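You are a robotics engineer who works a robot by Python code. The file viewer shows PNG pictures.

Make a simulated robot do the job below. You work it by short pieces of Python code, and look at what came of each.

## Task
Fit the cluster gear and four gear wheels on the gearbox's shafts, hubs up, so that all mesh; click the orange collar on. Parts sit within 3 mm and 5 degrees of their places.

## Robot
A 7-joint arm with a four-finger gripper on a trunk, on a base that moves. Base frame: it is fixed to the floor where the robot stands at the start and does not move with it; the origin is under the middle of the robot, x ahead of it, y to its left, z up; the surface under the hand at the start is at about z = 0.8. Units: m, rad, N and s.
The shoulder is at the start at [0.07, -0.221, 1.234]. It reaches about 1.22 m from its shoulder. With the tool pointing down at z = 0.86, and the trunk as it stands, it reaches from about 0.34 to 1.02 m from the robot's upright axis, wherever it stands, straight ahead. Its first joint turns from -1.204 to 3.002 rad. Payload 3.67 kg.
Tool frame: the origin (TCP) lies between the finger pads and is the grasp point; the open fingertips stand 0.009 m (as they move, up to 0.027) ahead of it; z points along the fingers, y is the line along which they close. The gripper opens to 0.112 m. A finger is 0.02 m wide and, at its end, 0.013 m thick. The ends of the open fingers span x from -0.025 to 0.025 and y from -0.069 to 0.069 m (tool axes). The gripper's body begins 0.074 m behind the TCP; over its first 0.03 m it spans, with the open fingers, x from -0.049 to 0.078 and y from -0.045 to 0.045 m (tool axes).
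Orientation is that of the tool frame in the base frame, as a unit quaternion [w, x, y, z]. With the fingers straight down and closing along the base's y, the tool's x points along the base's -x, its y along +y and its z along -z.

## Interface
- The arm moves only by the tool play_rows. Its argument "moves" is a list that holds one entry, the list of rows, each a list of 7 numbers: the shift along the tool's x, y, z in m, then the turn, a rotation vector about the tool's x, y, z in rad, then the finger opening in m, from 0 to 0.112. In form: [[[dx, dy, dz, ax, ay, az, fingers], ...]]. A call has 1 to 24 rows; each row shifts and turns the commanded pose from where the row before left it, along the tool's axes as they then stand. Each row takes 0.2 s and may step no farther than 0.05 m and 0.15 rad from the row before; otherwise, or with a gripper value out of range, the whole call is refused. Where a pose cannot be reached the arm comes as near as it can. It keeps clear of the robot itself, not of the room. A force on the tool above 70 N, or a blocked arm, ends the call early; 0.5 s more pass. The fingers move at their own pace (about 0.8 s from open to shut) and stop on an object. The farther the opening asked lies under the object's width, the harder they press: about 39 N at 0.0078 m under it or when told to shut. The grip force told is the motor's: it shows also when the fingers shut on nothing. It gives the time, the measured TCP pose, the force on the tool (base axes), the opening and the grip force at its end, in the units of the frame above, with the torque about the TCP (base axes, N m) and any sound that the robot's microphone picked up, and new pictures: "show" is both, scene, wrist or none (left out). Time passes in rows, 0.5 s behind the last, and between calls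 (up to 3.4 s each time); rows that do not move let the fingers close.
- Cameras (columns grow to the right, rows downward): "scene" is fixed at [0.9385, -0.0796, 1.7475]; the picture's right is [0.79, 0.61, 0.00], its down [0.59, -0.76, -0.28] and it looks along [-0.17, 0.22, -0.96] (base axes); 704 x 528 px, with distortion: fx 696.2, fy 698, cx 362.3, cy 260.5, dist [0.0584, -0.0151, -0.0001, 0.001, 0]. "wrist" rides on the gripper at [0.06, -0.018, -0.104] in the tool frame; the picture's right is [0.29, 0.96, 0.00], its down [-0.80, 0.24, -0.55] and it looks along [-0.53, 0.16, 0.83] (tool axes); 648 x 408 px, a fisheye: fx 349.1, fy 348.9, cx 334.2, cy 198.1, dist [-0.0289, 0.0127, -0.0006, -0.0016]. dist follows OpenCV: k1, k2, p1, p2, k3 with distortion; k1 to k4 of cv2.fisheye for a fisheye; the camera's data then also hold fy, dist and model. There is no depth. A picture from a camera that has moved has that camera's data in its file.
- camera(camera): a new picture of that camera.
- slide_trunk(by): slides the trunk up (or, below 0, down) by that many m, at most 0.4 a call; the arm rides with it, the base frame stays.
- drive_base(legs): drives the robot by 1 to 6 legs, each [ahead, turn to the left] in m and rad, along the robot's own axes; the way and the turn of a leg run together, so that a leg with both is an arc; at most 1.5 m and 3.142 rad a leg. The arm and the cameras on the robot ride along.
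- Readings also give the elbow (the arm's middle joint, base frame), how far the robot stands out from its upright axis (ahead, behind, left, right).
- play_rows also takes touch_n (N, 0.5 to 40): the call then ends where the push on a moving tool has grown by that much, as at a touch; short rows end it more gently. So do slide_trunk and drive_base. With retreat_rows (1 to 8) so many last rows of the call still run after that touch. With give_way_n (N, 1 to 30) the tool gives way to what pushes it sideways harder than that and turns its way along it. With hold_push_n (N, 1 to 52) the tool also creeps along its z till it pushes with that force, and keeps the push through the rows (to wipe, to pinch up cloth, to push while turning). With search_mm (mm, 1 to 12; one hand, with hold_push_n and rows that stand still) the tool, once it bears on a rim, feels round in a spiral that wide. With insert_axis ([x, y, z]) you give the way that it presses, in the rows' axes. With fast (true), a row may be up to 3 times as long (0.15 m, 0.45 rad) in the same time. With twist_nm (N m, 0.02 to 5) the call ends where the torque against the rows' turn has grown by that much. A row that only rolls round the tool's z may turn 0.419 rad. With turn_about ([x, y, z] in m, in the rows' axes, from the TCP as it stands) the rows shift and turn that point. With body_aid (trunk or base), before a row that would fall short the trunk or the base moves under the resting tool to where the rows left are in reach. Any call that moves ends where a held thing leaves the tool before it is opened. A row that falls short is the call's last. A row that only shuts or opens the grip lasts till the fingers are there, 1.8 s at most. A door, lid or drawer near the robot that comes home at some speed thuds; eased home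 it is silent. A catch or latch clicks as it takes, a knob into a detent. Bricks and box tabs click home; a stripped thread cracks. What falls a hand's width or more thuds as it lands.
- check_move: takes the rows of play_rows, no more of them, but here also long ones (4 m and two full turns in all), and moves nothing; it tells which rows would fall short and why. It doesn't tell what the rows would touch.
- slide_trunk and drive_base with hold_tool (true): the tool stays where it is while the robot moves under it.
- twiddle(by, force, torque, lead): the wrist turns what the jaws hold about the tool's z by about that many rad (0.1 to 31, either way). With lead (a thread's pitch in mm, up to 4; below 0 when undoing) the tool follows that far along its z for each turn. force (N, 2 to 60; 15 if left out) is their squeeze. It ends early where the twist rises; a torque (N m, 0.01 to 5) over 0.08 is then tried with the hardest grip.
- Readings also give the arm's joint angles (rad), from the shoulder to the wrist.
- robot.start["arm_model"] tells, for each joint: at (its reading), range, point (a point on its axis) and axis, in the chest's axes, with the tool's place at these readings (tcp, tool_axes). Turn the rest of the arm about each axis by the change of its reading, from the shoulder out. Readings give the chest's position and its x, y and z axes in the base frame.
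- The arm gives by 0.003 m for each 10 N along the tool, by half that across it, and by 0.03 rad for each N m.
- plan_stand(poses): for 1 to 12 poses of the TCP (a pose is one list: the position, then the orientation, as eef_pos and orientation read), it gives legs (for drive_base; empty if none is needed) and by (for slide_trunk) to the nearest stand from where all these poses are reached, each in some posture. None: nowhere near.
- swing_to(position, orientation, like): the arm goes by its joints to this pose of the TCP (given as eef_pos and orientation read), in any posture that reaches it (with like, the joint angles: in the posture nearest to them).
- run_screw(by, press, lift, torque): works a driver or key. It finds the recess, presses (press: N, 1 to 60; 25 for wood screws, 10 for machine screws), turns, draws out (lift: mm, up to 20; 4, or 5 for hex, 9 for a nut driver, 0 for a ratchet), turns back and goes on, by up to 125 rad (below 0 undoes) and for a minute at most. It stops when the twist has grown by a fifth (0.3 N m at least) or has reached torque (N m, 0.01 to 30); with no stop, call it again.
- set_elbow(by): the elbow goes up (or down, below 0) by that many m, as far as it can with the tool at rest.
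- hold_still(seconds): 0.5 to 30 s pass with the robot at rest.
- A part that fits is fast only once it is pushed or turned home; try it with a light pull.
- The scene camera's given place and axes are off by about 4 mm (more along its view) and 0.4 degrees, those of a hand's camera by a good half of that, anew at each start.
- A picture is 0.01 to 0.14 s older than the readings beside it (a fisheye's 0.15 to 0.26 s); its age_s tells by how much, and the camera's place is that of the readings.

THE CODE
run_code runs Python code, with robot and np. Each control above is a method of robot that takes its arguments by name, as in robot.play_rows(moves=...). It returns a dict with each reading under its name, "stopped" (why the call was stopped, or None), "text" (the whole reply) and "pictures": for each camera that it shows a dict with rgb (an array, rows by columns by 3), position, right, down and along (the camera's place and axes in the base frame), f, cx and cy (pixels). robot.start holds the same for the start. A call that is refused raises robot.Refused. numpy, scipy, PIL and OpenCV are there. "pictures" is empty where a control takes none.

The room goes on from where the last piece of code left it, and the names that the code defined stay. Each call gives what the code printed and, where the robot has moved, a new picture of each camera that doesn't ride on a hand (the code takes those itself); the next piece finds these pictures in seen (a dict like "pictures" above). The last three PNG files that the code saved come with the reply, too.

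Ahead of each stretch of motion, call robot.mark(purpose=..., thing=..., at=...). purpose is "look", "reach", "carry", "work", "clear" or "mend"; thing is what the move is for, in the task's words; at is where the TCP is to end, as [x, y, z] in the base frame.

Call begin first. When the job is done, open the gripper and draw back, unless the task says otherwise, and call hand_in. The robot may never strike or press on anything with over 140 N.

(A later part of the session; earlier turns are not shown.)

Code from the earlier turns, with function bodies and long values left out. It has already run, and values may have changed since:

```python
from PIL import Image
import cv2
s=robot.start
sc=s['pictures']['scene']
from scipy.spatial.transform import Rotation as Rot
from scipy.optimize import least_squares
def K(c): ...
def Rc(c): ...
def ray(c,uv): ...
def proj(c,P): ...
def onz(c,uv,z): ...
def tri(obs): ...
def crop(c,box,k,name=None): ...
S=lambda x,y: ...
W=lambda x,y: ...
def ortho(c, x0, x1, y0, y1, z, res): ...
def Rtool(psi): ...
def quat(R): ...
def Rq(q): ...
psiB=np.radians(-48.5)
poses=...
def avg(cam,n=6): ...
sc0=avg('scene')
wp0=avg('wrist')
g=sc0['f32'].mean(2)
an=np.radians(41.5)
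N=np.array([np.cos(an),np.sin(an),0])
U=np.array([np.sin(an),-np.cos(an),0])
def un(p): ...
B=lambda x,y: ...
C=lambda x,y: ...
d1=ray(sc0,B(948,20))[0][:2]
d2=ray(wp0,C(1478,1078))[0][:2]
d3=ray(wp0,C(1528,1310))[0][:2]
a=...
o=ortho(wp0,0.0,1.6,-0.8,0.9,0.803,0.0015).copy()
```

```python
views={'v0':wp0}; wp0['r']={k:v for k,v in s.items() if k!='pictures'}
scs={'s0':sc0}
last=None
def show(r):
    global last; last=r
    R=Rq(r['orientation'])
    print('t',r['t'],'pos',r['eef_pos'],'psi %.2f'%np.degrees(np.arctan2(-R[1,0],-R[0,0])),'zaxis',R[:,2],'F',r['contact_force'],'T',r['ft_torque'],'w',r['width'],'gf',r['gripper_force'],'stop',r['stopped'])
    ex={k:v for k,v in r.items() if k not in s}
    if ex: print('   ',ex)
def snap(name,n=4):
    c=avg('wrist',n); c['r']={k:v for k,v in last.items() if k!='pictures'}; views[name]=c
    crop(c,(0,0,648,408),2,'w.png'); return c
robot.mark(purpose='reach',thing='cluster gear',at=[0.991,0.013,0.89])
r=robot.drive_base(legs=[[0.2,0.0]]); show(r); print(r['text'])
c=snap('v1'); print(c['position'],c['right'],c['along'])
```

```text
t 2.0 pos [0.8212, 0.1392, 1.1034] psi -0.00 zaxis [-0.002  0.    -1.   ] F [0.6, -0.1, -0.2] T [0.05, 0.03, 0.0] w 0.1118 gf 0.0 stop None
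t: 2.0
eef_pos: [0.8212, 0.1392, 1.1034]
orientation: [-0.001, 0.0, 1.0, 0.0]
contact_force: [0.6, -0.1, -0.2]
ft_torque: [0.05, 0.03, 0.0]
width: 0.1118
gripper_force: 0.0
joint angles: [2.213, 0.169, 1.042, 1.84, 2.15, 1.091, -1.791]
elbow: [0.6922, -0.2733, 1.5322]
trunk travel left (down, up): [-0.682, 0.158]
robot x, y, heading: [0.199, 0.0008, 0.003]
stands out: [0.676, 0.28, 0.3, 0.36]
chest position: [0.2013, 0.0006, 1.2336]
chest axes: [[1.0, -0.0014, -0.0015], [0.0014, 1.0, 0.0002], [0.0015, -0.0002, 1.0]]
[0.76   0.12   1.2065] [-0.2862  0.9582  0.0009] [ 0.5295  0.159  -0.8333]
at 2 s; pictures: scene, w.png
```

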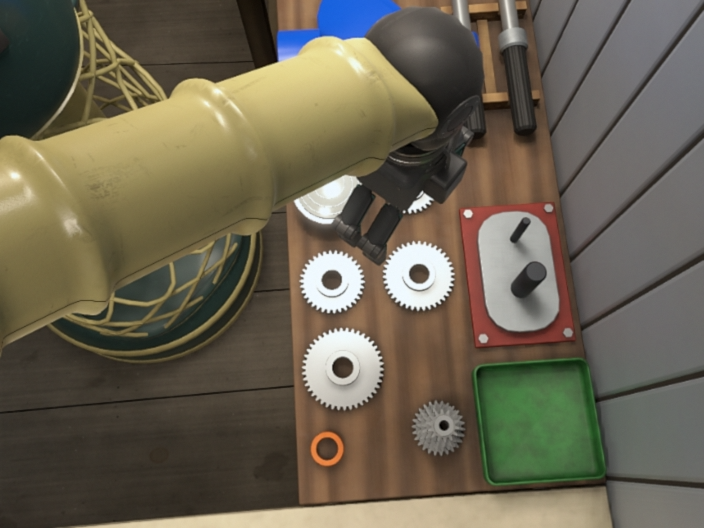

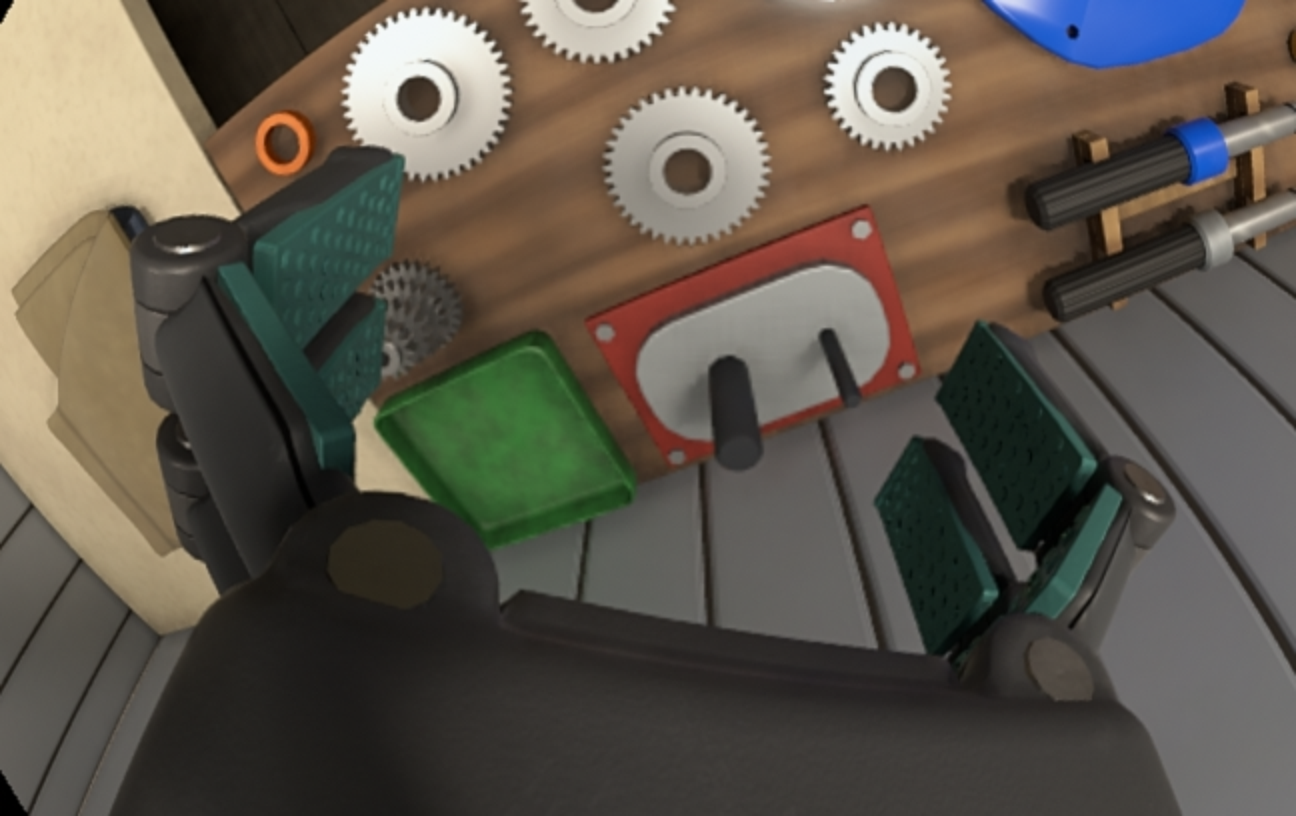

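```python
from scipy.ndimage import map_coordinates, gaussian_filter
v1=views['v1']
crop(v1,(285,95,470,245),7,'a.png')
crop(v1,(110,40,270,200),8,'b.png')
# tool-frame camera
def toolcam(c):
    R=Rq(c['r']['orientation']);p=np.array(c['r']['eef_pos'])
    return R.T@(c['position']-p), Rc(c)@R
for k in views: print(toolcam(views[k]))
Rm=Rot.from_matrix([toolcam(views[k])[1] for k in views]).mean().as_matrix()
tc=dict(v1); tc['position']=np.array([0.06,-0.018,-0.104]); tc['right'],tc['down'],tc['along']=Rm
def onplane(c,uv,ax,val):
    d=ray(c,uv); t=(val-c['position'][ax])/d[:,ax]; return c['position']+d*t[:,None]
print(onplane(tc,[W(978,322),W(937,402),W(1085,462),W(1025,545),W(915,440),W(877,500),W(985,600),W(935,655)],1,0.056))
print(onplane(tc,[W(405,155),W(393,250),W(272,250),W(305,345),W(385,300),W(381,380)],1,-0.056))
```

```text
(array([ 0.0596, -0.0173, -0.1032]), array([[ 0.2883,  0.9575,  0.0019],
       [-0.797 ,  0.241 , -0.5539],
       [-0.5308,  0.1582,  0.8326]]))
(array([ 0.0614, -0.0192, -0.103 ]), array([[ 0.2862,  0.9582, -0.0003],
       [-0.7974,  0.238 , -0.5545],
       [-0.5312,  0.159 ,  0.8322]]))
[[ 0.0222  0.056   0.0085]
 [ 0.0033  0.056   0.0076]
 [ 0.0232  0.056  -0.0362]
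 [ 0.0062  0.056  -0.0364]
 [-0.0068  0.056   0.0076]
 [-0.0248  0.056   0.0081]
 [-0.0061  0.056  -0.0372]
 [-0.0222  0.056  -0.0368]]
[[ 0.0207 -0.056   0.0148]
 [ 0.001  -0.056   0.0156]
 [ 0.0223 -0.056  -0.0347]
 [ 0.0024 -0.056  -0.024 ]
 [-0.0093 -0.056   0.0139]
 [-0.0301 -0.056   0.0156]]
at 2 s; pictures: a.png, b.png
```

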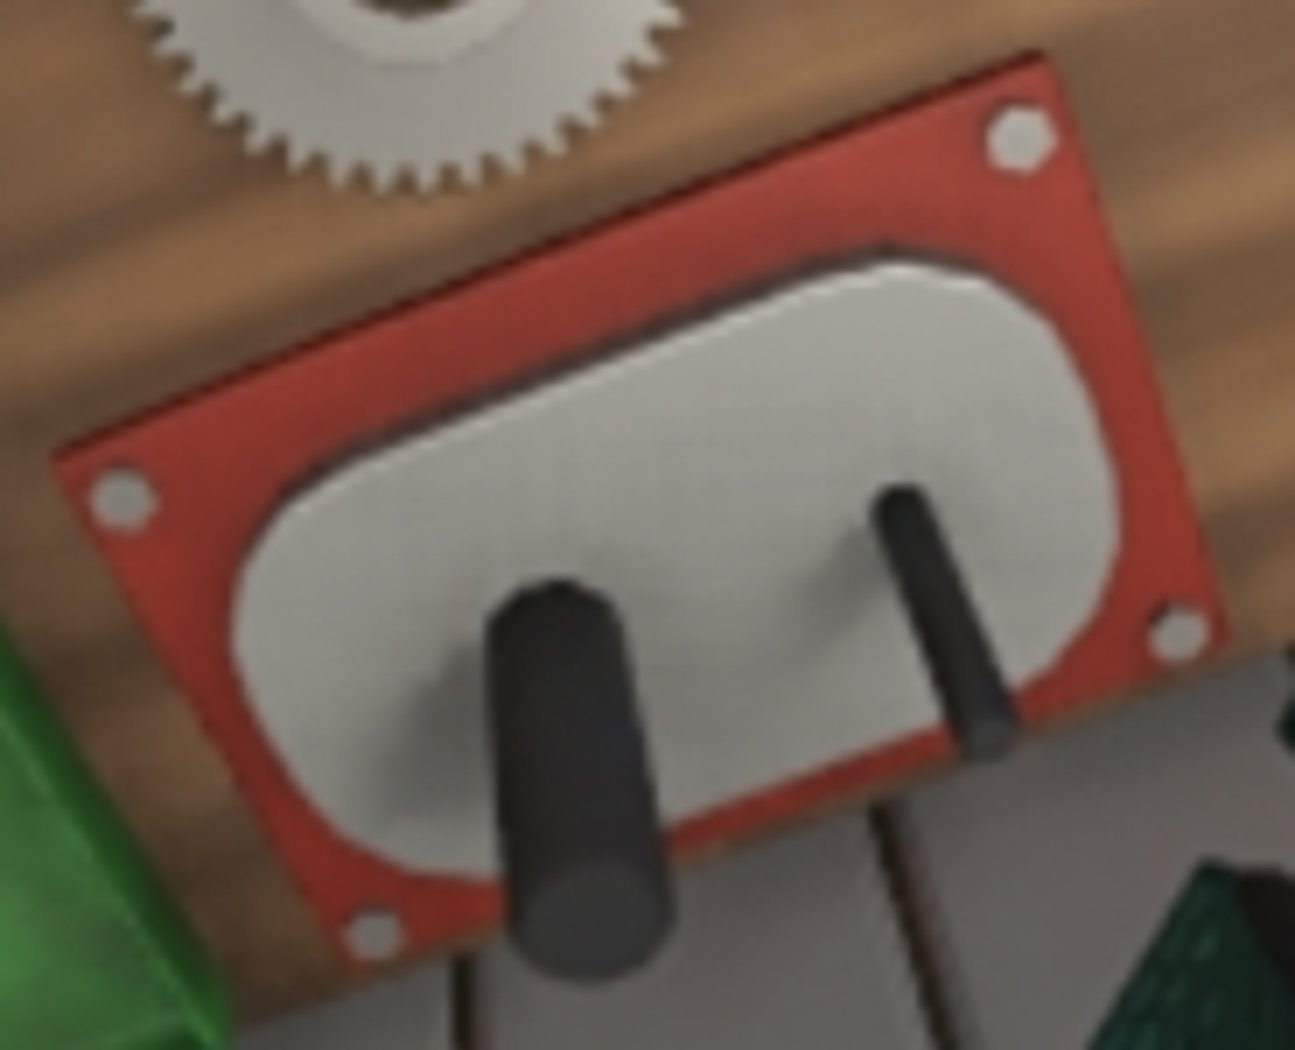

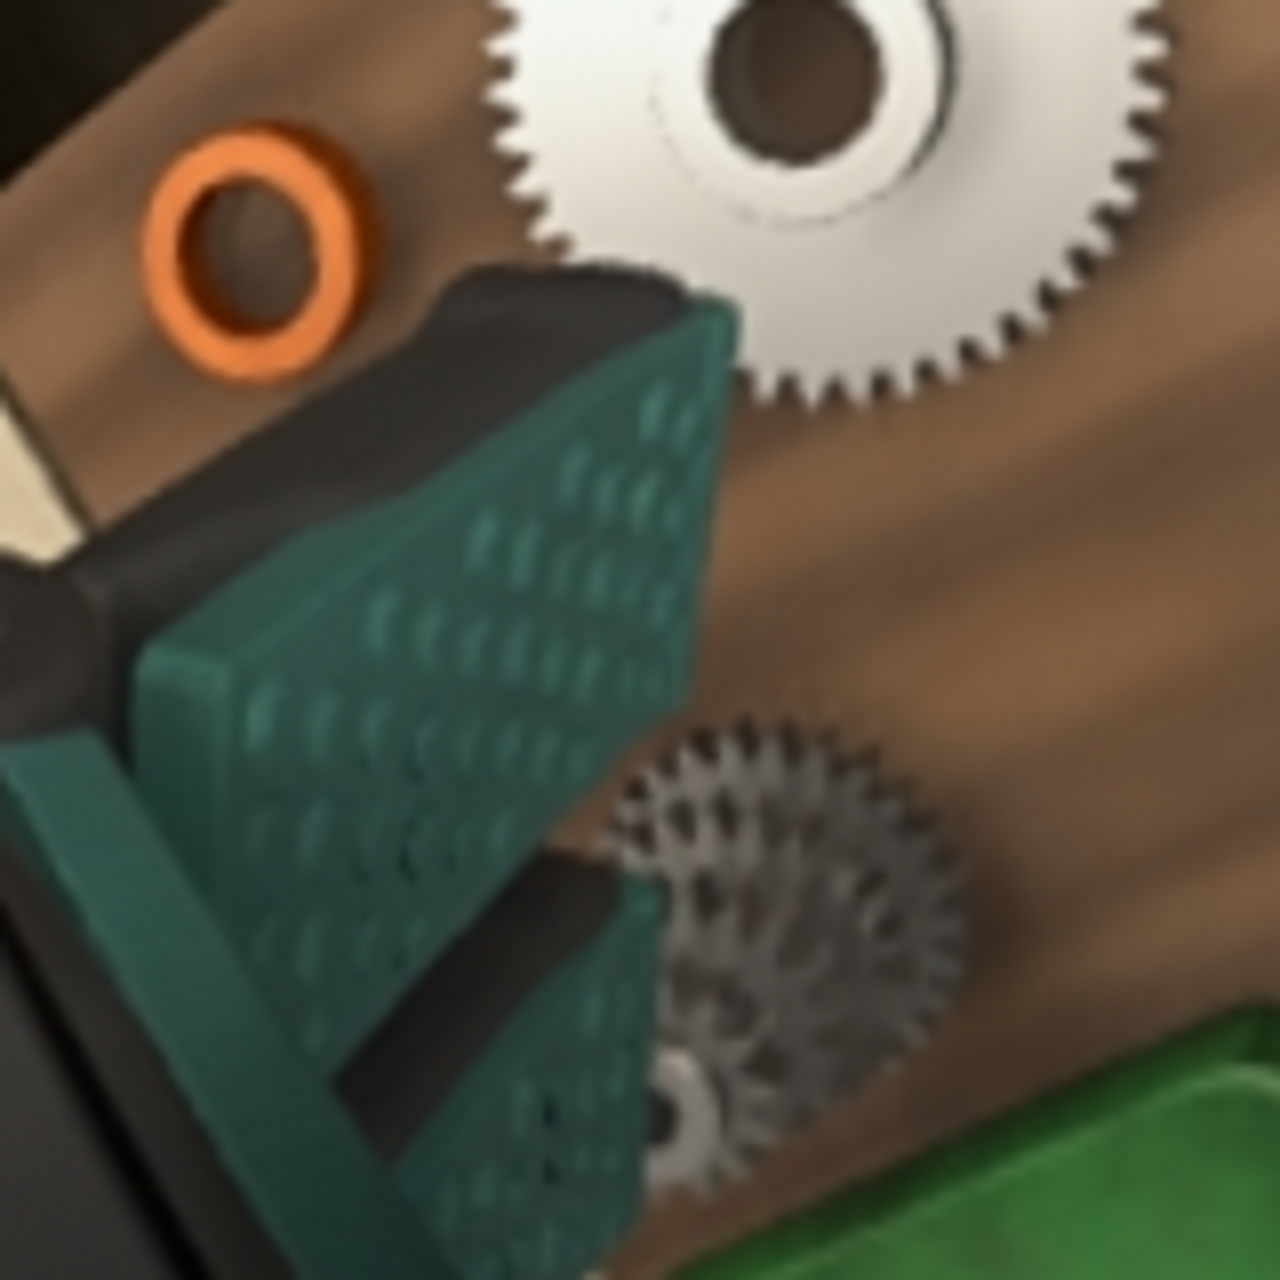

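```python
cmd={'p':np.array([0.8205,0.1395,1.1037]),'R':Rtool(0.001),'w':0.112}
def mkrows(wps,p0=None,R0=None):
    p=cmd['p'].copy() if p0 is None else p0; R=cmd['R'].copy() if R0 is None else R0; rows=[]
    for (q,Q,w) in wps:
        rows.append([float(x) for x in list(R.T@(q-p))+list(Rot.from_matrix(R.T@Q).as_rotvec())+[w]]); p,R=q,Q
    return rows
def path(pts,R1=None,w=None,step=0.035,astep=0.11,nmin=1,ease=True,r=0.03,rot_rng=(0,1),w_rng=(0,1)):
    # smooth path through pts (rounded corners), eased
    P=[cmd['p']]+[np.array(q,float) for q in pts]; R0=cmd['R']; R1=R0 if R1 is None else R1; w0=cmd['w']; w=w0 if w is None else w
    D=[P[0]]
    for i in range(1,len(P)-1):
        a=P[i-1]-P[i];b=P[i+1]-P[i];la=np.linalg.norm(a);lb=np.linalg.norm(b)
        rr=r[i-1] if np.ndim(r) else r
        A=P[i]+a/la*min(rr,la*(0.99 if i==1 else .5));Bq=P[i]+b/lb*min(rr,lb*(0.99 if i==len(P)-2 else .5))
        for t in np.linspace(0,1,15): D.append((1-t)**2*A+2*t*(1-t)*P[i]+t*t*Bq)
    D.append(P[-1]); D=np.array(D); sL=np.r_[0,np.cumsum(np.linalg.norm(np.diff(D,axis=0),axis=1))]
    rv=Rot.from_matrix(R0.T@R1).as_rotvec()
    n=int(max(nmin,np.ceil(sL[-1]/step),np.ceil(np.linalg.norm(rv)/astep/(rot_rng[1]-rot_rng[0]))))
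    out=[]
    for i in range(1,n+1):
        t=i/n
        if ease: t=t-0.3*np.sin(2*np.pi*t)/(2*np.pi)
        q=np.array([np.interp(t*sL[-1],sL,D[:,k]) for k in range(3)])
        tr=np.clip((t-rot_rng[0])/(rot_rng[1]-rot_rng[0]),0,1)
        out.append((q,R0@Rot.from_rotvec(rv*tr).as_matrix(),w if t>w_rng[0] else w0))
    return out
def play(wps,**kw):
    r=robot.play_rows(moves=[mkrows(wps)],**kw)
    cmd['p'],cmd['R'],cmd['w']=wps[-1][0].copy(),wps[-1][1].copy(),wps[-1][2]
    show(r); print('   cmd',cmd['p'],'err mm',(np.array(r['eef_pos'])-cmd['p'])*1e3)
    return r
robot.mark(purpose='reach',thing='cluster gear',at=[0.991,0.013,0.89])
r=play(path([(0.991,0.013,1.02),(0.991,0.013,0.955)],Rtool(psiB),0.06,r=0.05))
print(r['text'])
c=snap('v2')
```

```text
t 4.8 pos [0.9898, 0.0127, 0.9535] psi -48.67 zaxis [-0.0045 -0.0002 -1.    ] F [0.4, -0.5, 0.0] T [0.02, 0.0, 0.04] w 0.0604 gf 0.1 stop None
    {"joints allow a turn about the tool's z of": [4.712, -1.745]}
   cmd [0.991 0.013 0.955] err mm [-1.2 -0.3 -1.5]
t: 4.8
eef_pos: [0.9898, 0.0127, 0.9535]
orientation: [-0.002, 0.412, 0.911, -0.001]
contact_force: [0.4, -0.5, 0.0]
ft_torque: [0.02, 0.0, 0.04]
width: 0.0604
gripper_force: 0.1
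joint angles: [2.033, 0.202, 0.761, 1.564, 2.149, 0.948, -1.319]
elbow: [0.74, -0.302, 1.4407]
joints allow a turn about the tool's z of: [4.712, -1.745]
trunk travel left (down, up): [-0.682, 0.158]
robot x, y, heading: [0.1978, 0.0012, -0.004]
stands out: [0.858, 0.28, 0.3, 0.392]
chest position: [0.1988, -0.0009, 1.2354]
chest axes: [[1.0, -0.0014, -0.0002], [0.0014, 1.0, 0.0002], [0.0002, -0.0002, 1.0]]
at 5 s; pictures: scene, w.png
```

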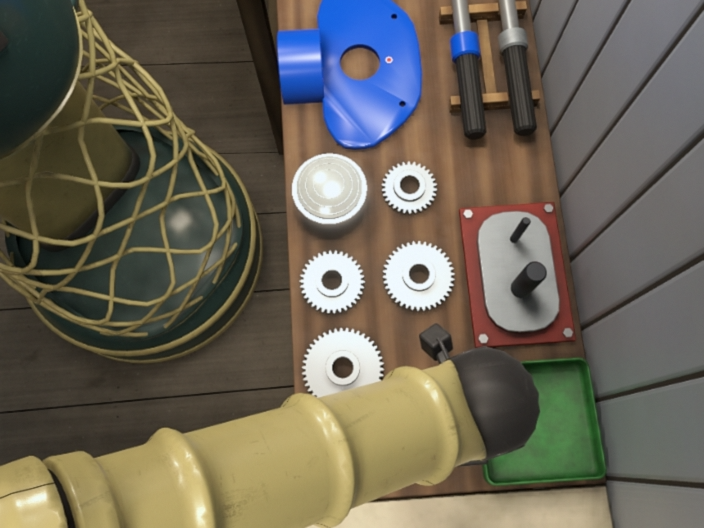

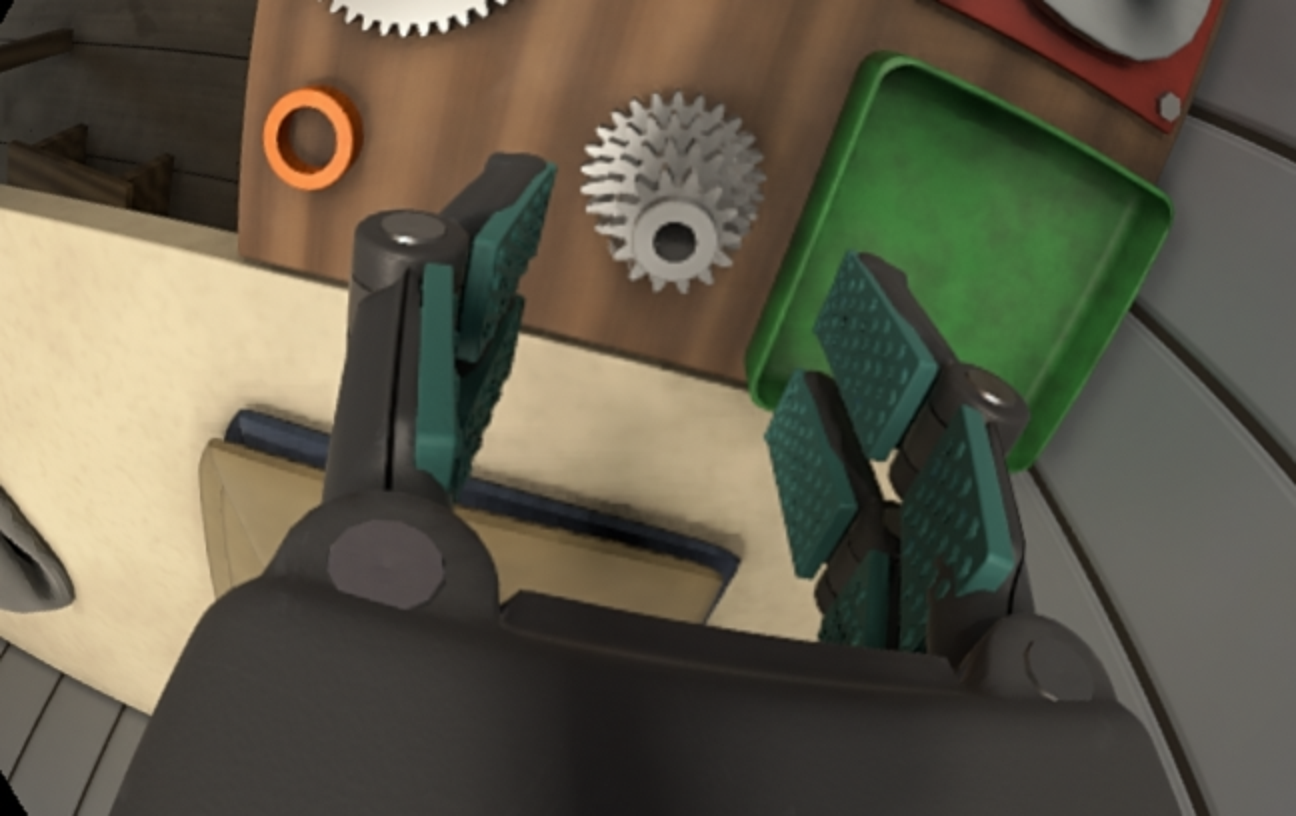

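```python
def chan(c,ch):
    f=c['f32']
    if ch=='b': return f[...,2]
    if ch=='r': return f[...,0]
    if ch=='y': return f@np.array([.299,.587,.114])
    if ch=='gr': return f[...,1]-f[...,0]
def edge_pts(c,p,nrm,pol,ch='y',srch=3.,thr=3):
    im=chan(c,ch); ts=np.arange(-srch-1,srch+1.01,0.25)
    q=p[:,None,:]+ts[None,:,None]*nrm[:,None,:]
    v=map_coordinates(im,[q[...,1],q[...,0]],order=3,mode='nearest')
    g=np.gradient(gaussian_filter(v,(0,2)),0.25,axis=1); g=np.abs(g) if pol==0 else g*pol
    out=[];keep=[]
    for i in range(len(p)):
        j=4+np.argmax(g[i,4:-4])
        if g[i,j]<thr or g[i,j]<g[i,j-1] or g[i,j]<g[i,j+1]: continue
        t=ts[j]+0.25*(g[i,j-1]-g[i,j+1])/(2*(g[i,j-1]-2*g[i,j]+g[i,j+1])-1e-9)
        e=p[i]+t*nrm[i]
        if 2<e[0]<im.shape[1]-3 and 2<e[1]<im.shape[0]-3: out.append(e);keep.append(i)
    return np.array(out).reshape(-1,2),np.array(keep,int)
def circ(ctr,r,a): return np.array(ctr)+r*np.c_[np.cos(a),np.sin(a),0*a]
def cedges(c,ctr,r,pol,ar=(0,360),ch='y',srch=3.,n=48,thr=3):
    a=np.radians(np.linspace(ar[0],ar[1],n,endpoint=False))
    p=proj(c,circ(ctr,r,a)); t=proj(c,circ(ctr,r,a+1e-3))-p; nr=np.c_[t[:,1],-t[:,0]]; nr/=np.linalg.norm(nr,axis=1)[:,None]
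    nr*=np.sign(((proj(c,circ(ctr,r*1.01,a))-p)*nr).sum(1))[:,None]
    return edge_pts(c,p,nr,pol,ch,srch,thr)[0]
def cfit(c,ctr,r,pol,ar=(0,360),ch='y',srch=3.,fixr=False,n=48,thr=3):
    ctr=np.array(ctr,float)
    for it in range(3):
        e=cedges(c,ctr,r,pol,ar,ch,srch if it==0 else 1.5,n,thr); P=onz(c,e,ctr[2])[:,:2]
        f=lambda x:np.r_[(np.linalg.norm(P-x[:2],axis=1)-(r if fixr else x[2]))*1e3]
        o=least_squares(f,np.r_[ctr[:2],r],loss='soft_l1',f_scale=0.15); ctr[:2]=o.x[:2]; r=r if fixr else o.x[2]
    return ctr,r,e,np.sqrt(np.mean(o.fun**2))
v2=views['v2']; allv={'s0':sc0,**views}
A1=lambda x,y:(285+(x+.5)/7-.5,95+(y+.5)/7-.5)
init=[('g1',.824,.0135,1,'y',{'s0':S(559,217),'v0':W(776,369),'v1':W(893,89)}),
('g2',.824,.0135,1,'y',{'s0':S(247,598),'v0':W(516,297)}),
('g3',.824,.0135,1,'y',{'s0':S(597,574),'v0':W(602,436),'v1':W(687,171)}),
('g4',.824,.0135,1,'y',{'s0':S(290,949),'v1':W(419,98)}),
('coli',.815,.0145,1,'y',{'s0':S(229,1274),'v1':W(282,143),'v2':W(308,140)}),
('colo',.815,.021,-1,'y',{'s0':S(229,1274),'v1':W(282,143),'v2':W(308,140)}),
('cl',.88,.006,1,'y',{'s0':S(696,1181),'v2':W(674,241)}),
('b1',.815,.006,-1,'y',{'s0':B(118,167),'v0':C(1234,808),'v1':A1(1022,140)}),
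('b2',.815,.006,-1,'y',{'s0':B(257,1290),'v0':C(620,1017),'v1':A1(122,500)}),
('b3',.815,.006,-1,'y',{'s0':B(843,117),'v0':C(1372,1088),'v1':A1(1178,634)}),
('b4',.815,.006,-1,'y',{'s0':B(1017,1237),'v1':A1(374,934),'v2':W(1171,107)}),
]
OBS=[]
for n,z,r_,pol,ch,d in init:
    for k,uv in d.items():
        c=allv[k]; ct,rr,e,rms=cfit(c,onz(c,uv,z)[0],r_,pol,ch=ch,srch=2)
        print(n,k,ct,round(rr*2e3,2),len(e),round(rms,2)); OBS.append((n,k,e))
crop(v2,(280,35,395,155),10,'a.png')
```

```text
g1 s0 [0.7621 0.2603 0.824 ] 27.78 48 0.15
g1 v0 [0.7647 0.2557 0.824 ] 27.41 48 0.27
g1 v1 [0.7705 0.2542 0.824 ] 26.95 48 0.15
g2 s0 [0.7604 0.0832 0.824 ] 27.71 48 0.16
g2 v0 [0.7629 0.083  0.824 ] 27.47 48 0.24
g3 s0 [0.8501 0.1629 0.824 ] 27.71 48 0.12
g3 v0 [0.8506 0.1605 0.824 ] 27.3 48 0.34
g3 v1 [0.8553 0.1594 0.824 ] 27.25 48 0.17
g4 s0 [ 0.8453 -0.0017  0.824 ] 27.84 48 0.11
g4 v1 [0.8504 0.0001 0.824 ] 26.97 48 0.18
coli s0 [ 0.8922 -0.0949  0.815 ] 28.21 48 0.07
coli v1 [ 0.8963 -0.0916  0.815 ] 27.29 48 0.15
coli v2 [ 0.9002 -0.0949  0.815 ] 27.46 48 0.09
colo s0 [ 0.8923 -0.0949  0.815 ] 41.7 48 0.1
colo v1 [ 0.8963 -0.0914  0.815 ] 40.52 48 0.15
colo v2 [ 0.9002 -0.0947  0.815 ] 40.41 48 0.09
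cl s0 [0.9909 0.0136 0.88  ] 11.69 48 0.1
cl v2 [0.9948 0.0112 0.88  ] 11.77 48 0.11
b1 s0 [0.8521 0.2785 0.815 ] 12.28 48 0.19
b1 v0 [0.8551 0.2736 0.815 ] 11.77 48 0.32
b1 v1 [0.8588 0.2716 0.815 ] 11.85 48 0.24
b2 s0 [0.9708 0.1451 0.815 ] 12.3 48 0.18
b2 v0 [0.9718 0.1422 0.815 ] 11.1 48 0.28
b2 v1 [0.9737 0.1413 0.815 ] 11.52 48 0.28
b3 s0 [0.9376 0.3545 0.815 ] 12.23 48 0.15
b3 v0 [0.939  0.3477 0.815 ] 11.41 48 0.26
b3 v1 [0.9422 0.345  0.815 ] 11.47 48 0.32
b4 s0 [1.056  0.2212 0.815 ] 12.21 48 0.21
b4 v1 [1.0573 0.2147 0.815 ] 11.75 48 0.26
b4 v2 [1.0603 0.2114 0.815 ] 11.72 48 0.23
at 5 s; pictures: a.png
```

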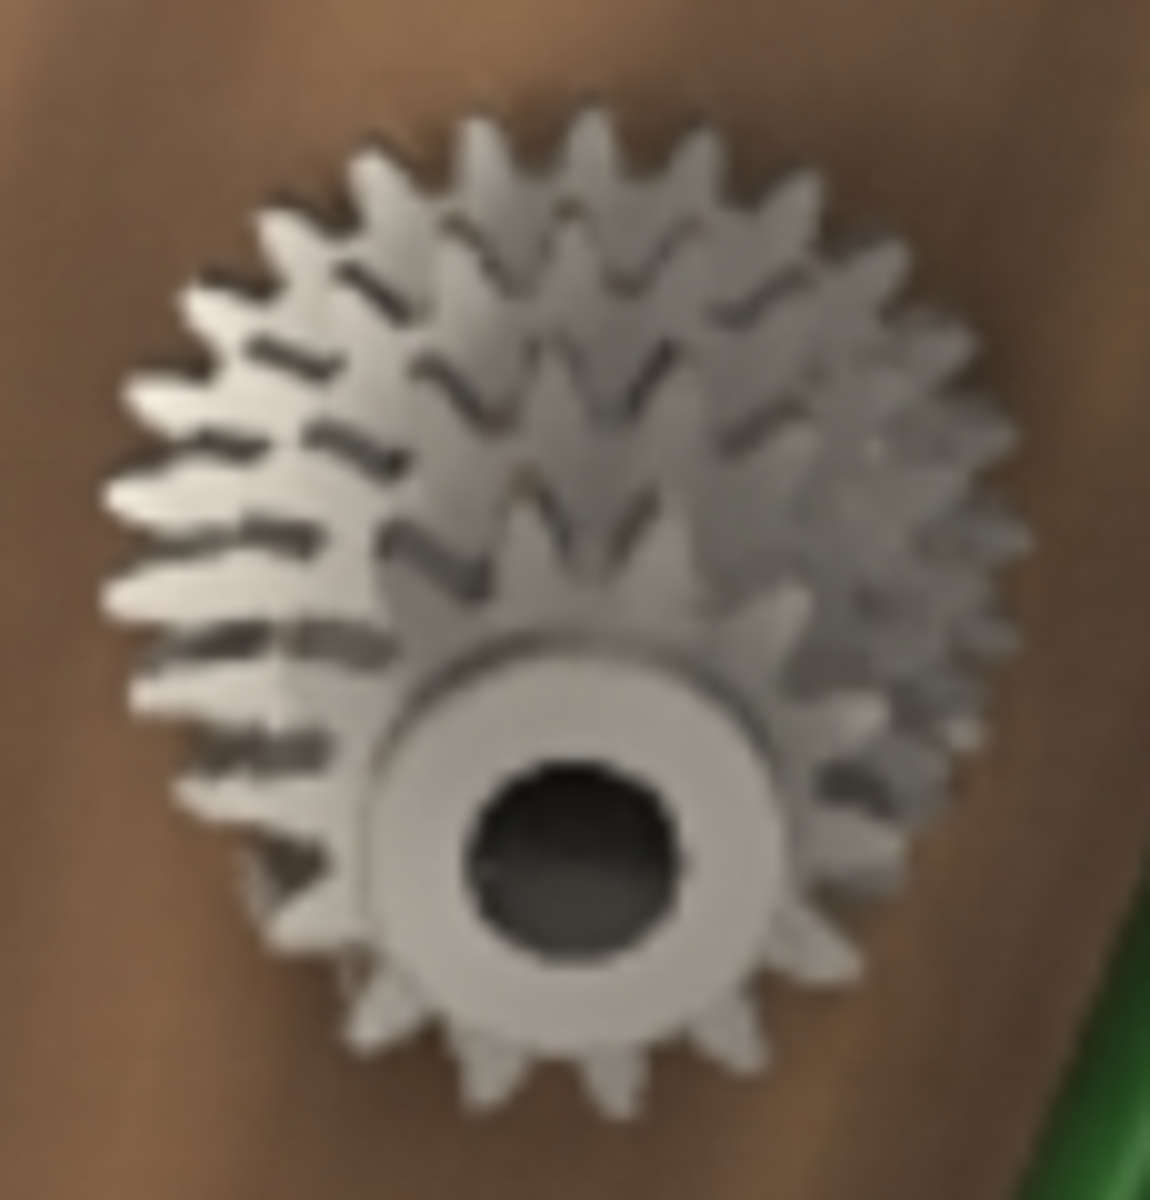

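```python
import time
PT={} # name:(xykey,zkey)
PO=[] # (name,view,uv,sigma)
X={}  # params
def addpt(n,xy,zk,p):
    PT[n]=(xy,zk); X.setdefault('xy_'+xy,np.array(p[:2],float)); X.setdefault('z_'+zk,np.array([p[2]],float))
def addc(n,k,uv,z,r_,pol,xy=None,zk=None,sig=0.15,**kw):
    c=allv[k]; kw.setdefault('srch',2); ct,rr,e,rms=cfit(c,onz(c,uv,z)[0],r_,pol,**kw)
    if n not in PT: addpt(n,xy or n,zk or n,ct)
    PO[:]=[o for o in PO if not(o[0]==n and o[1]==k)]
    PO.append((n,k,proj(c,ct)[0],sig)); return ct,round(rr*2e3,2),len(e),round(rms,2)
zk={'g1':'hub','g2':'hub','g3':'hub','g4':'hub','coli':'col','colo':'col','b1':'bolt','b2':'bolt','b3':'bolt','b4':'bolt'}
for n,z,r_,pol,ch,d in init:
    for k,uv in d.items(): addc(n,k,uv,z,r_,pol,xy='col' if n[:3]=='col' else n,zk=zk.get(n),sig=0.25 if n[0]=='b' else 0.15)
def azim(c,p): d=c['position']-np.array(p); return np.degrees(np.arctan2(d[1],d[0]))
for n,r_,d in [('S',.0127,{'s0':B(592,838),'v0':C(917,1115),'v1':A1(555,638)}),('T',.005,{'s0':B(532,397),'v0':C(1155,1040),'v1':A1(898,508)})]:
    for k,uv in d.items():
        a=azim(allv[k],onz(allv[k],uv,.82)[0]); print(n,k,addc(n+'b',k,uv,.82,r_,1,xy=n,zk='deck',ar=(a-85,a+85),sig=.4))
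for n,r_,d in [('S',.0127,{'s0':B(731,685),'v1':A1(592,915)}),('T',.005,{'s0':B(643,236),'v1':A1(988,735)})]:
    for k,uv in d.items():
        a=azim(allv[k],onz(allv[k],uv,.9)[0])+180; print(n,k,addc(n+'t',k,uv,.9,r_,1,xy=n,zk=n+'t',ar=(a-80,a+80),ch='r',sig=.5))
for n,r_,pol,d in [('h1',.004,1,{'s0':W(804,207),'v0':W(955,297),'v1':W(1073,32)}),('h2',.004,1,{'s0':W(788,32),'v0':W(1130,229)})]:
    for k,uv in d.items(): print(n,k,addc(n,k,uv,.81,r_,pol,ch='b',sig=.4))
TP={} # tool pose priors
def toolprior(c):
    R1=Rq(c['r']['orientation']);p1=np.array(c['r']['eef_pos'])
    R2=Rc(c).T@Rm; R=Rot.from_matrix([R1,R2]).mean().as_matrix(); p2=c['position']-R@m0
    return (p1+p2)/2,R
Rm=Rot.from_matrix([toolcam(views[k])[1] for k in views]).mean().as_matrix(); m0=np.array([0.0602,-0.018,-0.1036])
print([toolcam(views[k])[0] for k in views])
X['sc']=np.zeros(7); X['he']=np.zeros(9)
PRI={'sc':np.array([.004,.004,.008,.007,.007,.007,.004]),'he':np.array([.0025,.0025,.003,.004,.004,.004,.003,.7,.7])}
def addview(k):
    allv[k]=views[k]; TP[k]=toolprior(views[k]); X['t_'+k]=np.zeros(6); PRI['t_'+k]=np.array([.0005]*3+[.0015]*3)
for k in views: addview(k)
def tpose(k,X=X):
    p,R=TP[k]; d=X['t_'+k]; return p+d[:3],Rot.from_rotvec(d[3:]).as_matrix()@R
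def cam(k,X=X):
    if k[0]=='s':
        c=dict(allv[k]); d=X['sc']; c['position']=sc0['position']+d[:3]; R=Rc(sc0)@Rot.from_rotvec(d[3:6]).as_matrix().T
    else:
        c=dict(allv[k.rstrip('T')]); d=X['he']; p,Rt=(np.zeros(3),np.eye(3)) if k[-1]=='T' else tpose(k,X)
        c['position']=p+Rt@(m0+d[:3]); R=Rm@Rot.from_rotvec(d[3:6]).as_matrix().T@Rt.T; c['cx']+=d[7]; c['cy']+=d[8]
    c['f']*=1+d[6]; c['fy']*=1+d[6]; c['right'],c['down'],c['along']=R
    return c
def pt(n,X=X): a,b=PT[n]; return np.r_[X['xy_'+a],X['z_'+b]]
EXTRA={}
def solve(keys=None,verbose=True):
    keys=keys or list(X); sz=[len(X[k]) for k in keys]; off=np.r_[0,np.cumsum(sz)]
    def un_(x): Y=dict(X); Y.update({k:x[off[i]:off[i+1]] for i,k in enumerate(keys)}); return Y
    byv={}
    for o in PO: byv.setdefault(o[1],[]).append(o)
    class CC(dict):
        def __missing__(s_,k): s_[k]=cam(k,s_.Y); return s_[k]
    def f(x):
        Y=un_(x); cs=CC(); cs.Y=Y; res=[Y[k]/PRI[k] for k in PRI]
        for k,os_ in byv.items():
            res.append(((proj(cs[k],[pt(o[0],Y) for o in os_])-np.array([o[2] for o in os_]))/np.array([o[3] for o in os_])[:,None]).ravel())
        for g in EXTRA.values(): res.append(np.ravel(g(Y,cs)))
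        return np.concatenate(res)
    o=least_squares(f,np.concatenate([X[k] for k in keys]),loss='soft_l1',f_scale=2.5,x_scale='jac',max_nfev=25)
    X.update(un_(o.x)); sd=np.sqrt(np.diag(np.linalg.pinv(o.jac.T@o.jac)))
    print('cost',o.cost,'n',len(o.fun),'p',len(o.x))
    for i,k in enumerate(keys):
        if verbose is True or (verbose and k in verbose): print(k,X[k],'+-',np.round(sd[off[i]:off[i+1]]*1e3,1))
# cluster tooth tips in v2 and the scene
D2=lambda x,y:(280+(x+.5)/10-.5,35+(y+.5)/10-.5)
D0=lambda x,y:(400+(x+.5)/12-.5,390+(y+.5)/12-.5)
tips={('v2',0):[D2(*p) for p in [(104,600),(106,494),(127,392),(183,293),(259,214),(361,152),(474,119),(596,113),(713,135),(819,178),(905,249),(973,338),(1018,437),(1031,540),(1017,643),(979,741)]],
('v2',3):[D2(*p) for p in [(522,497),(672,502),(803,587),(889,708),(863,975),(759,1071),(623,1117),(478,1110),(352,1047),(268,939)]],
('s0',0):[D0(*p) for p in [(137,438),(147,357),(181,283),(230,218),(287,169),(355,138),(429,122),(507,127),(583,152),(649,191),(708,246),(750,318),(778,395),(745,625),(700,690),(644,742),(573,778),(496,793),(419,790),(344,764),(277,722),(216,666),(172,597),(145,519)]]}
NZ=[26,22,18,14]
X['clg']=np.array([0.035,0.812,0.02,0.866,np.radians(38.)])
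def fcl(Y,cs):
    res=[]
    for (k,st),uv in tips.items():
        r_,z=Y['clg'][:2] if st==0 else Y['clg'][2:4]
        P=onz(cs[k],uv,z)[:,:2]-Y['xy_cl']; sg=.0004 if k=='v2' else .0006
        res.append((np.linalg.norm(P,axis=1)-r_)/sg)
        a=(np.arctan2(P[:,1],P[:,0])-Y['clg'][4])*NZ[st]; res.append(np.sin(a)/NZ[st]*r_/sg*0+((a+np.pi)%(2*np.pi)-np.pi)/NZ[st]*r_/sg)
    return np.concatenate(res)
t0=time.time();solve();print(time.time()-t0)
for (k,st),uv in tips.items():
    P=onz(cam(k),uv,[.812,0,0,.866][st])[:,:2]; o=least_squares(lambda x:np.linalg.norm(P-x[:2],axis=1)-x[2],[.99,.013,.03]); Q=P-o.x[:2]
    print(k,st,o.x,np.degrees(np.arctan2(Q[:,1],Q[:,0])).round(1))
```

```text
S s0 (array([0.9718, 0.2316, 0.82  ]), np.float64(27.31), 48, np.float64(0.09))
S v0 (array([0.977 , 0.2272, 0.82  ]), np.float64(26.01), 48, np.float64(0.27))
S v1 (array([0.9767, 0.2252, 0.82  ]), np.float64(26.16), 48, np.float64(0.26))
T s0 (array([0.9249, 0.2844, 0.82  ]), np.float64(11.09), 48, np.float64(0.07))
T v0 (array([0.9316, 0.2794, 0.82  ]), np.float64(10.96), 48, np.float64(0.19))
T v1 (array([0.9318, 0.2773, 0.82  ]), np.float64(11.4), 48, np.float64(0.11))
S s0 (array([0.9717, 0.2334, 0.9   ]), np.float64(27.99), 48, np.float64(0.07))
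S v1 (array([0.9793, 0.2264, 0.9   ]), np.float64(26.85), 48, np.float64(0.17))
T s0 (array([0.925 , 0.2818, 0.9   ]), np.float64(11.78), 48, np.float64(0.11))
T v1 (array([0.9285, 0.2738, 0.9   ]), np.float64(10.5), 48, np.float64(0.19))
h1 s0 (array([0.6739, 0.3625, 0.81  ]), np.float64(8.75), 48, np.float64(0.12))
h1 v0 (array([0.6825, 0.3566, 0.81  ]), np.float64(8.14), 48, np.float64(0.16))
h1 v1 (array([0.6858, 0.3548, 0.81  ]), np.float64(8.45), 48, np.float64(0.11))
h2 s0 (array([0.575 , 0.4738, 0.81  ]), np.float64(8.2), 48, np.float64(0.16))
h2 v0 (array([0.5854, 0.4659, 0.81  ]), np.float64(8.45), 48, np.float64(0.1))
[array([ 0.0596, -0.0173, -0.1032]), array([ 0.0614, -0.0192, -0.103 ]), array([ 0.0598, -0.0185, -0.1043])]
cost 13.34843654342115 n 124 p 76
xy_g1 [0.7673 0.2591] +- [1.6 1.9]
z_hub [0.815] +- [3.3]
xy_g2 [0.7651 0.0817] +- [1.2 1.4]
xy_g3 [0.8552 0.1612] +- [1.4 1.6]
xy_g4 [ 0.85   -0.0035] +- [1.2 1.2]
xy_col [ 0.8968 -0.0971] +- [1.2 1.1]
z_col [0.8079] +- [3.3]
xy_cl [0.9959 0.0115] +- [1.5 1.4]
z_cl [0.8705] +- [3.3]
xy_b1 [0.8578 0.276 ] +- [1.7 2. ]
z_bolt [0.8089] +- [3.3]
xy_b2 [0.9759 0.1423] +- [1.7 1.7]
xy_b3 [0.9433 0.3514] +- [2.  2.3]
xy_b4 [1.0614 0.218 ] +- [2. 2.]
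xy_S [0.9767 0.2273] +- [1.8 1.9]
z_deck [0.8186] +- [3.4]
xy_T [0.9307 0.2798] +- [1.8 2.1]
z_St [0.9026] +- [3.3]
z_Tt [0.8929] +- [3.3]
xy_h1 [0.6809 0.3591] +- [1.8 2.3]
z_h1 [0.8069] +- [3.6]
xy_h2 [0.5826 0.4701] +- [2.2 3. ]
z_h2 [0.8068] +- [3.8]
sc [ 0.0049 -0.0014 -0.0071 -0.001   0.0004 -0.0027  0.    ] +- [2.4 2.7 4.7 2.7 2.6 2.8 3.6]
he [ 0.0026  0.0001 -0.0009 -0.0001 -0.0002  0.0002 -0.0025  0.098   0.2292] +- [  1.5   1.5   2.9   2.4   2.3   2.8   2.6 630.8 637.5]
t_v0 [ 0.0005 -0.     -0.0004 -0.0003  0.0002 -0.0007] +- [0.5 0.5 0.5 1.3 1.3 1.2]
t_v1 [-0.0005 -0.      0.0016  0.0001 -0.0002 -0.0001] +- [0.5 0.4 0.6 1.2 1.3 1. ]
t_v2 [-0.      0.     -0.0007  0.     -0.0002  0.0007] +- [0.5 0.5 0.5 1.4 1.5 1.1]
clg [-295.2655 -330.6102 1061.6616  420.0253 -158.0207] +- [0. 0. 0. 0. 0.]
0.6247680187225342
v2 0 [0.9943 0.0122 0.0338] [-117.5 -131.4 -144.9 -159.1 -172.6  173.   159.   144.5  130.3  116.7  103.1   89.1   75.3   61.9   48.2   34.3]
v2 3 [0.995  0.0121 0.0197] [156.6 132.2 105.8  79.3  28.5   2.9 -22.7 -48.5 -73.8 -99. ]
s0 0 [0.9954 0.0108 0.0348] [-145.1 -159.2 -173.5  171.9  158.4  144.9  131.2  117.3  103.1   89.7   75.8   61.6   47.6    6.7   -7.3  -20.7  -34.8  -48.5  -61.9  -75.6  -89.2
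 -103.4 -117.3 -131.3]
at 5 s; pictures: none, as the robot has not moved
```

```python
def tile(items,name,k=12,h=20,cols=4):
    ims=[]
    for c,uv in items:
        x,y=int(round(uv[0])),int(round(uv[1]))
        a=np.clip(255*(c['f32']/255)**0.7,0,255).astype(np.uint8)
        im=np.array(crop(a,(x-h//2,y-h//2,x+h//2,y+h//2),k)).copy()
        cv2.drawMarker(im,(int((uv[0]-(x-h//2)+.5)*k),int((uv[1]-(y-h//2)+.5)*k)),(255,0,0),0,10,1); im[:,-1]=255; im[-1]=255
        ims.append(im)
    while len(ims)%cols: ims.append(ims[0]*0)
    Image.fromarray(np.vstack([np.hstack(ims[i:i+cols]) for i in range(0,len(ims),cols)])).save(name)
ft={'v1':[W(978,322),W(937,402),W(915,440),W(877,500),W(405,155),W(393,250),W(385,300),W(381,380)],
    'v2':[W(849,252),W(813,328),W(798,372),W(765,436),W(556,167),W(540,248),W(524,297),W(510,366)]}
tile([(views[k],uv) for k in ft for uv in ft[k]],'a.png',k=12,h=26)
X['clg']=np.array([0.035,0.808,0.02,0.866,np.radians(131.)])
EXTRA['cl']=fcl
solve(verbose=['clg','he','xy_cl','z_cl','z_hub','z_col','z_deck'])
```

```text
cost 25.48352875310915 n 224 p 76
z_hub [0.8148] +- [3.3]
z_col [0.8076] +- [3.3]
xy_cl [0.9958 0.0115] +- [1.5 1.4]
z_cl [0.8698] +- [3.3]
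z_deck [0.8186] +- [3.4]
he [ 0.003  -0.0004 -0.001  -0.0012 -0.0002  0.0002 -0.0015  0.0288  0.1274] +- [  1.4   1.4   2.9   2.2   2.2   2.8   2.4 625.  630.2]
clg [0.0349 0.8059 0.0201 0.8623 2.2926] +- [0.2 3.4 0.2 3.3 3.6]
at 5 s; pictures: a.png
```

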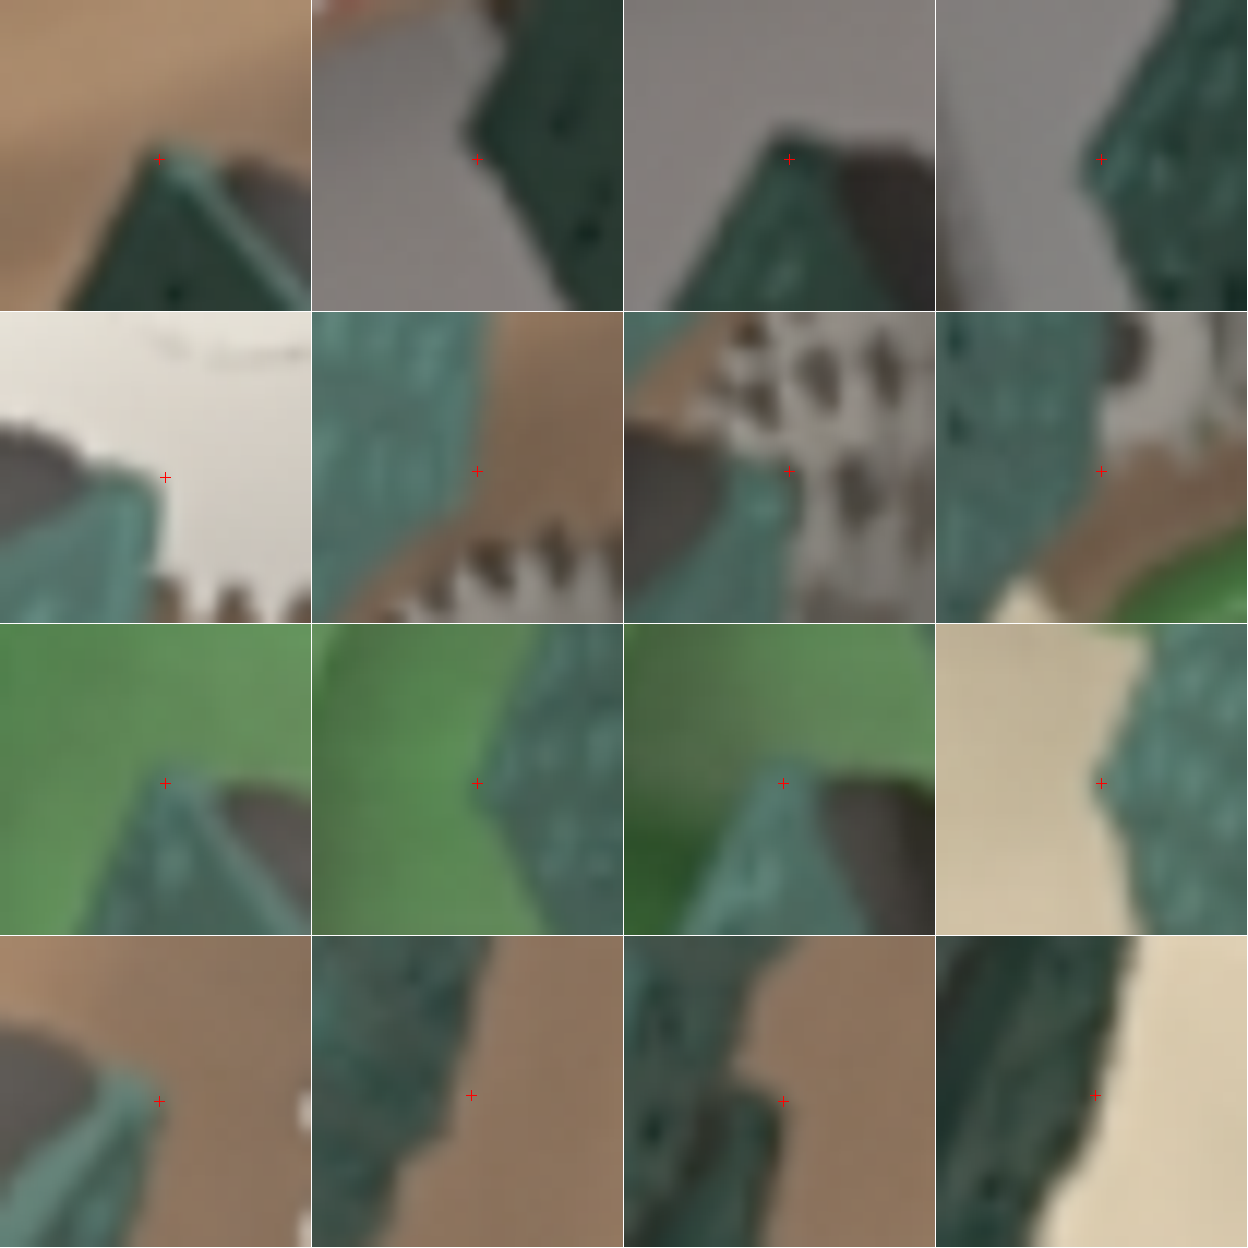

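```python
dd={'v1':[(-9,-13),(-16,-26),(-14,-29),(-23,13),(-2,8),(-7,37),(14,11),(-5,19)],'v2':[(-13,-16),(-6,14),(-15,-23),(-9,2),(5,-9),(-24,42),(4,-3),(-4,55)]}
FT={k:np.array(ft[k])+np.array(dd[k])/12 for k in ft}
X['fin']=np.array([0.,0.,0.]); PRI['fin']=np.array([.0006,.0006,.0005])
X['zt_v1']=np.array([.009]);X['zt_v2']=np.array([.024])
def fcorn(w,zt,Y=X):
    xo,xi,dy=np.array([.0247,.0053,0])+Y['fin']
    return np.array([[x,sg*(w/2+dy),zt] for sg in(1,-1) for x in(xo,xi,-xi,-xo)])
def ffin(Y,cs):
    return np.concatenate([((proj(cs[k+'T'],fcorn(views[k]['r']['width'],Y['zt_'+k][0],Y))-FT[k])/0.6).ravel() for k in FT]+[(Y['zt_v1']-.0088)/.0005])
EXTRA['fin']=ffin
solve()
print(ffin(X,{k+'T':cam(k+'T') for k in FT}).round(1))
print(tpose('v2'))
```

```text
cost 29.524342159196248 n 260 p 81
xy_g1 [0.7675 0.2578] +- [0.7 0.6]
z_hub [0.8168] +- [1.2]
xy_g2 [0.7651 0.0807] +- [0.6 0.5]
xy_g3 [0.855 0.16 ] +- [0.7 0.5]
xy_g4 [ 0.8497 -0.0043] +- [0.6 0.5]
xy_col [ 0.8962 -0.0976] +- [0.6 0.6]
z_col [0.8097] +- [1.2]
xy_cl [0.9952 0.0104] +- [0.7 0.5]
z_cl [0.8717] +- [1.3]
xy_b1 [0.8577 0.2745] +- [0.8 0.7]
z_bolt [0.8109] +- [1.3]
xy_b2 [0.9753 0.141 ] +- [0.8 0.5]
xy_b3 [0.9431 0.3497] +- [0.9 0.9]
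xy_b4 [1.0606 0.2165] +- [1.  0.7]
xy_S [0.9763 0.2258] +- [0.9 0.7]
z_deck [0.8206] +- [1.4]
xy_T [0.9305 0.2782] +- [0.9 0.8]
z_St [0.9044] +- [1.5]
z_Tt [0.8947] +- [1.5]
xy_h1 [0.6813 0.3577] +- [0.9 1.2]
z_h1 [0.8088] +- [1.8]
xy_h2 [0.5834 0.4686] +- [1.2 1.9]
z_h2 [0.8089] +- [2.3]
sc [ 0.0043 -0.0035 -0.0084  0.0007  0.0005 -0.0037 -0.0003] +- [1.9 2.1 3.7 2.2 2.1 1.5 3.5]
he [ 0.0024 -0.0014 -0.0025 -0.0011  0.0003  0.001  -0.0012  0.0518  0.1993] +- [  0.4   0.3   0.8   2.    2.1   1.5   2.3 616.8 623.3]
t_v0 [ 0.0006  0.0001 -0.0004 -0.0003 -0.     -0.0006] +- [0.5 0.4 0.5 1.3 1.3 1.1]
t_v1 [-0.0007 -0.      0.0015 -0.      0.     -0.0002] +- [0.4 0.4 0.5 1.2 1.3 1. ]
t_v2 [ 0.      0.     -0.0006  0.0003 -0.0006  0.001 ] +- [0.5 0.4 0.5 1.3 1.4 1.1]
clg [0.0348 0.8079 0.02   0.8642 2.2919] +- [0.1 1.4 0.2 1.3 2.7]
fin [-0.     -0.0003  0.    ] +- [0.2 0.1 0.2]
zt_v1 [0.0088] +- [0.5]
zt_v2 [0.0243] +- [0.6]
[ 0.1 -0.3 -0.6  0.7 -0.1  0.1 -0.2 -0.9  0.4 -0.  -0.4 -0.4 -0.7 -0.  -0.2  0.7  0.5  0.4  0.2 -0.1 -0.3 -0.1  0.1  0.1  0.1 -0.4 -0.6  0.2  0.9
  0.9  0.4 -0.9  0.1]
(array([0.9898, 0.0125, 0.9532]), array([[-0.6619,  0.7496, -0.0036],
       [ 0.7496,  0.6619,  0.0013],
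       [ 0.0034, -0.0018, -1.    ]]))
at 5 s; pictures: none, as the robot has not moved
```

```python
def ztip(w): return 0.027-0.062+np.sqrt(0.062**2-(w/2-0.012)**2)
cmd['p']=np.array([0.9901,0.0126,0.9537])
cmd['R']=Rot.from_matrix([cmd['R'],tpose('v2')[1]]).mean().as_matrix()
robot.mark(purpose='reach',thing='cluster gear',at=[0.9952,0.0104,0.893])
r=play(path([(0.9952,0.0104,0.92),(0.9952,0.0104,0.8935)],Rtool(psiB),0.036,nmin=5))
c=snap('v3'); addview('v3')
print(addc('cl','v3',proj(cam('v3'),pt('cl'))[0],.8717,.0059,1,srch=5))
```

```text
t 6.4 pos [0.9949, 0.0106, 0.8953] psi -48.67 zaxis [-0.0045 -0.0002 -1.    ] F [-0.2, -0.6, -0.7] T [-0.03, 0.01, 0.04] w 0.0366 gf 0.0 stop None
    {"joints allow a turn about the tool's z of": [4.712, -1.745]}
   cmd [0.9952 0.0104 0.8935] err mm [-0.3  0.2  1.8]
Traceback (most recent call last):
  File "code10", line 9, in addc
    c=allv[k]; kw.setdefault('srch',2); ct,rr,e,rms=cfit(c,onz(c,uv,z)[0],r_,pol,**kw)
                                                    ~~~~^^^^^^^^^^^^^^^^^^^^^^^^^^^^^^
  File "code9", line 30, in cfit
    e=cedges(c,ctr,r,pol,ar,ch,srch if it==0 else 1.5,n,thr); P=onz(c,e,ctr[2])[:,:2]
                                                                ~~~^^^^^^^^^^^^
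  File "code2", line 22, in onz
    d=ray(c,uv); t=(z-c['position'][2])/d[:,2]; return c['position']+d*t[:,None]
  File "code2", line 12, in ray
    n=n.reshape(-1,2); d=np.c_[n,np.ones(len(n))]@Rc(c)
      ^^^^^^^^^
AttributeError: 'NoneType' object has no attribute 'reshape'
at 6 s; pictures: scene, w.png
```

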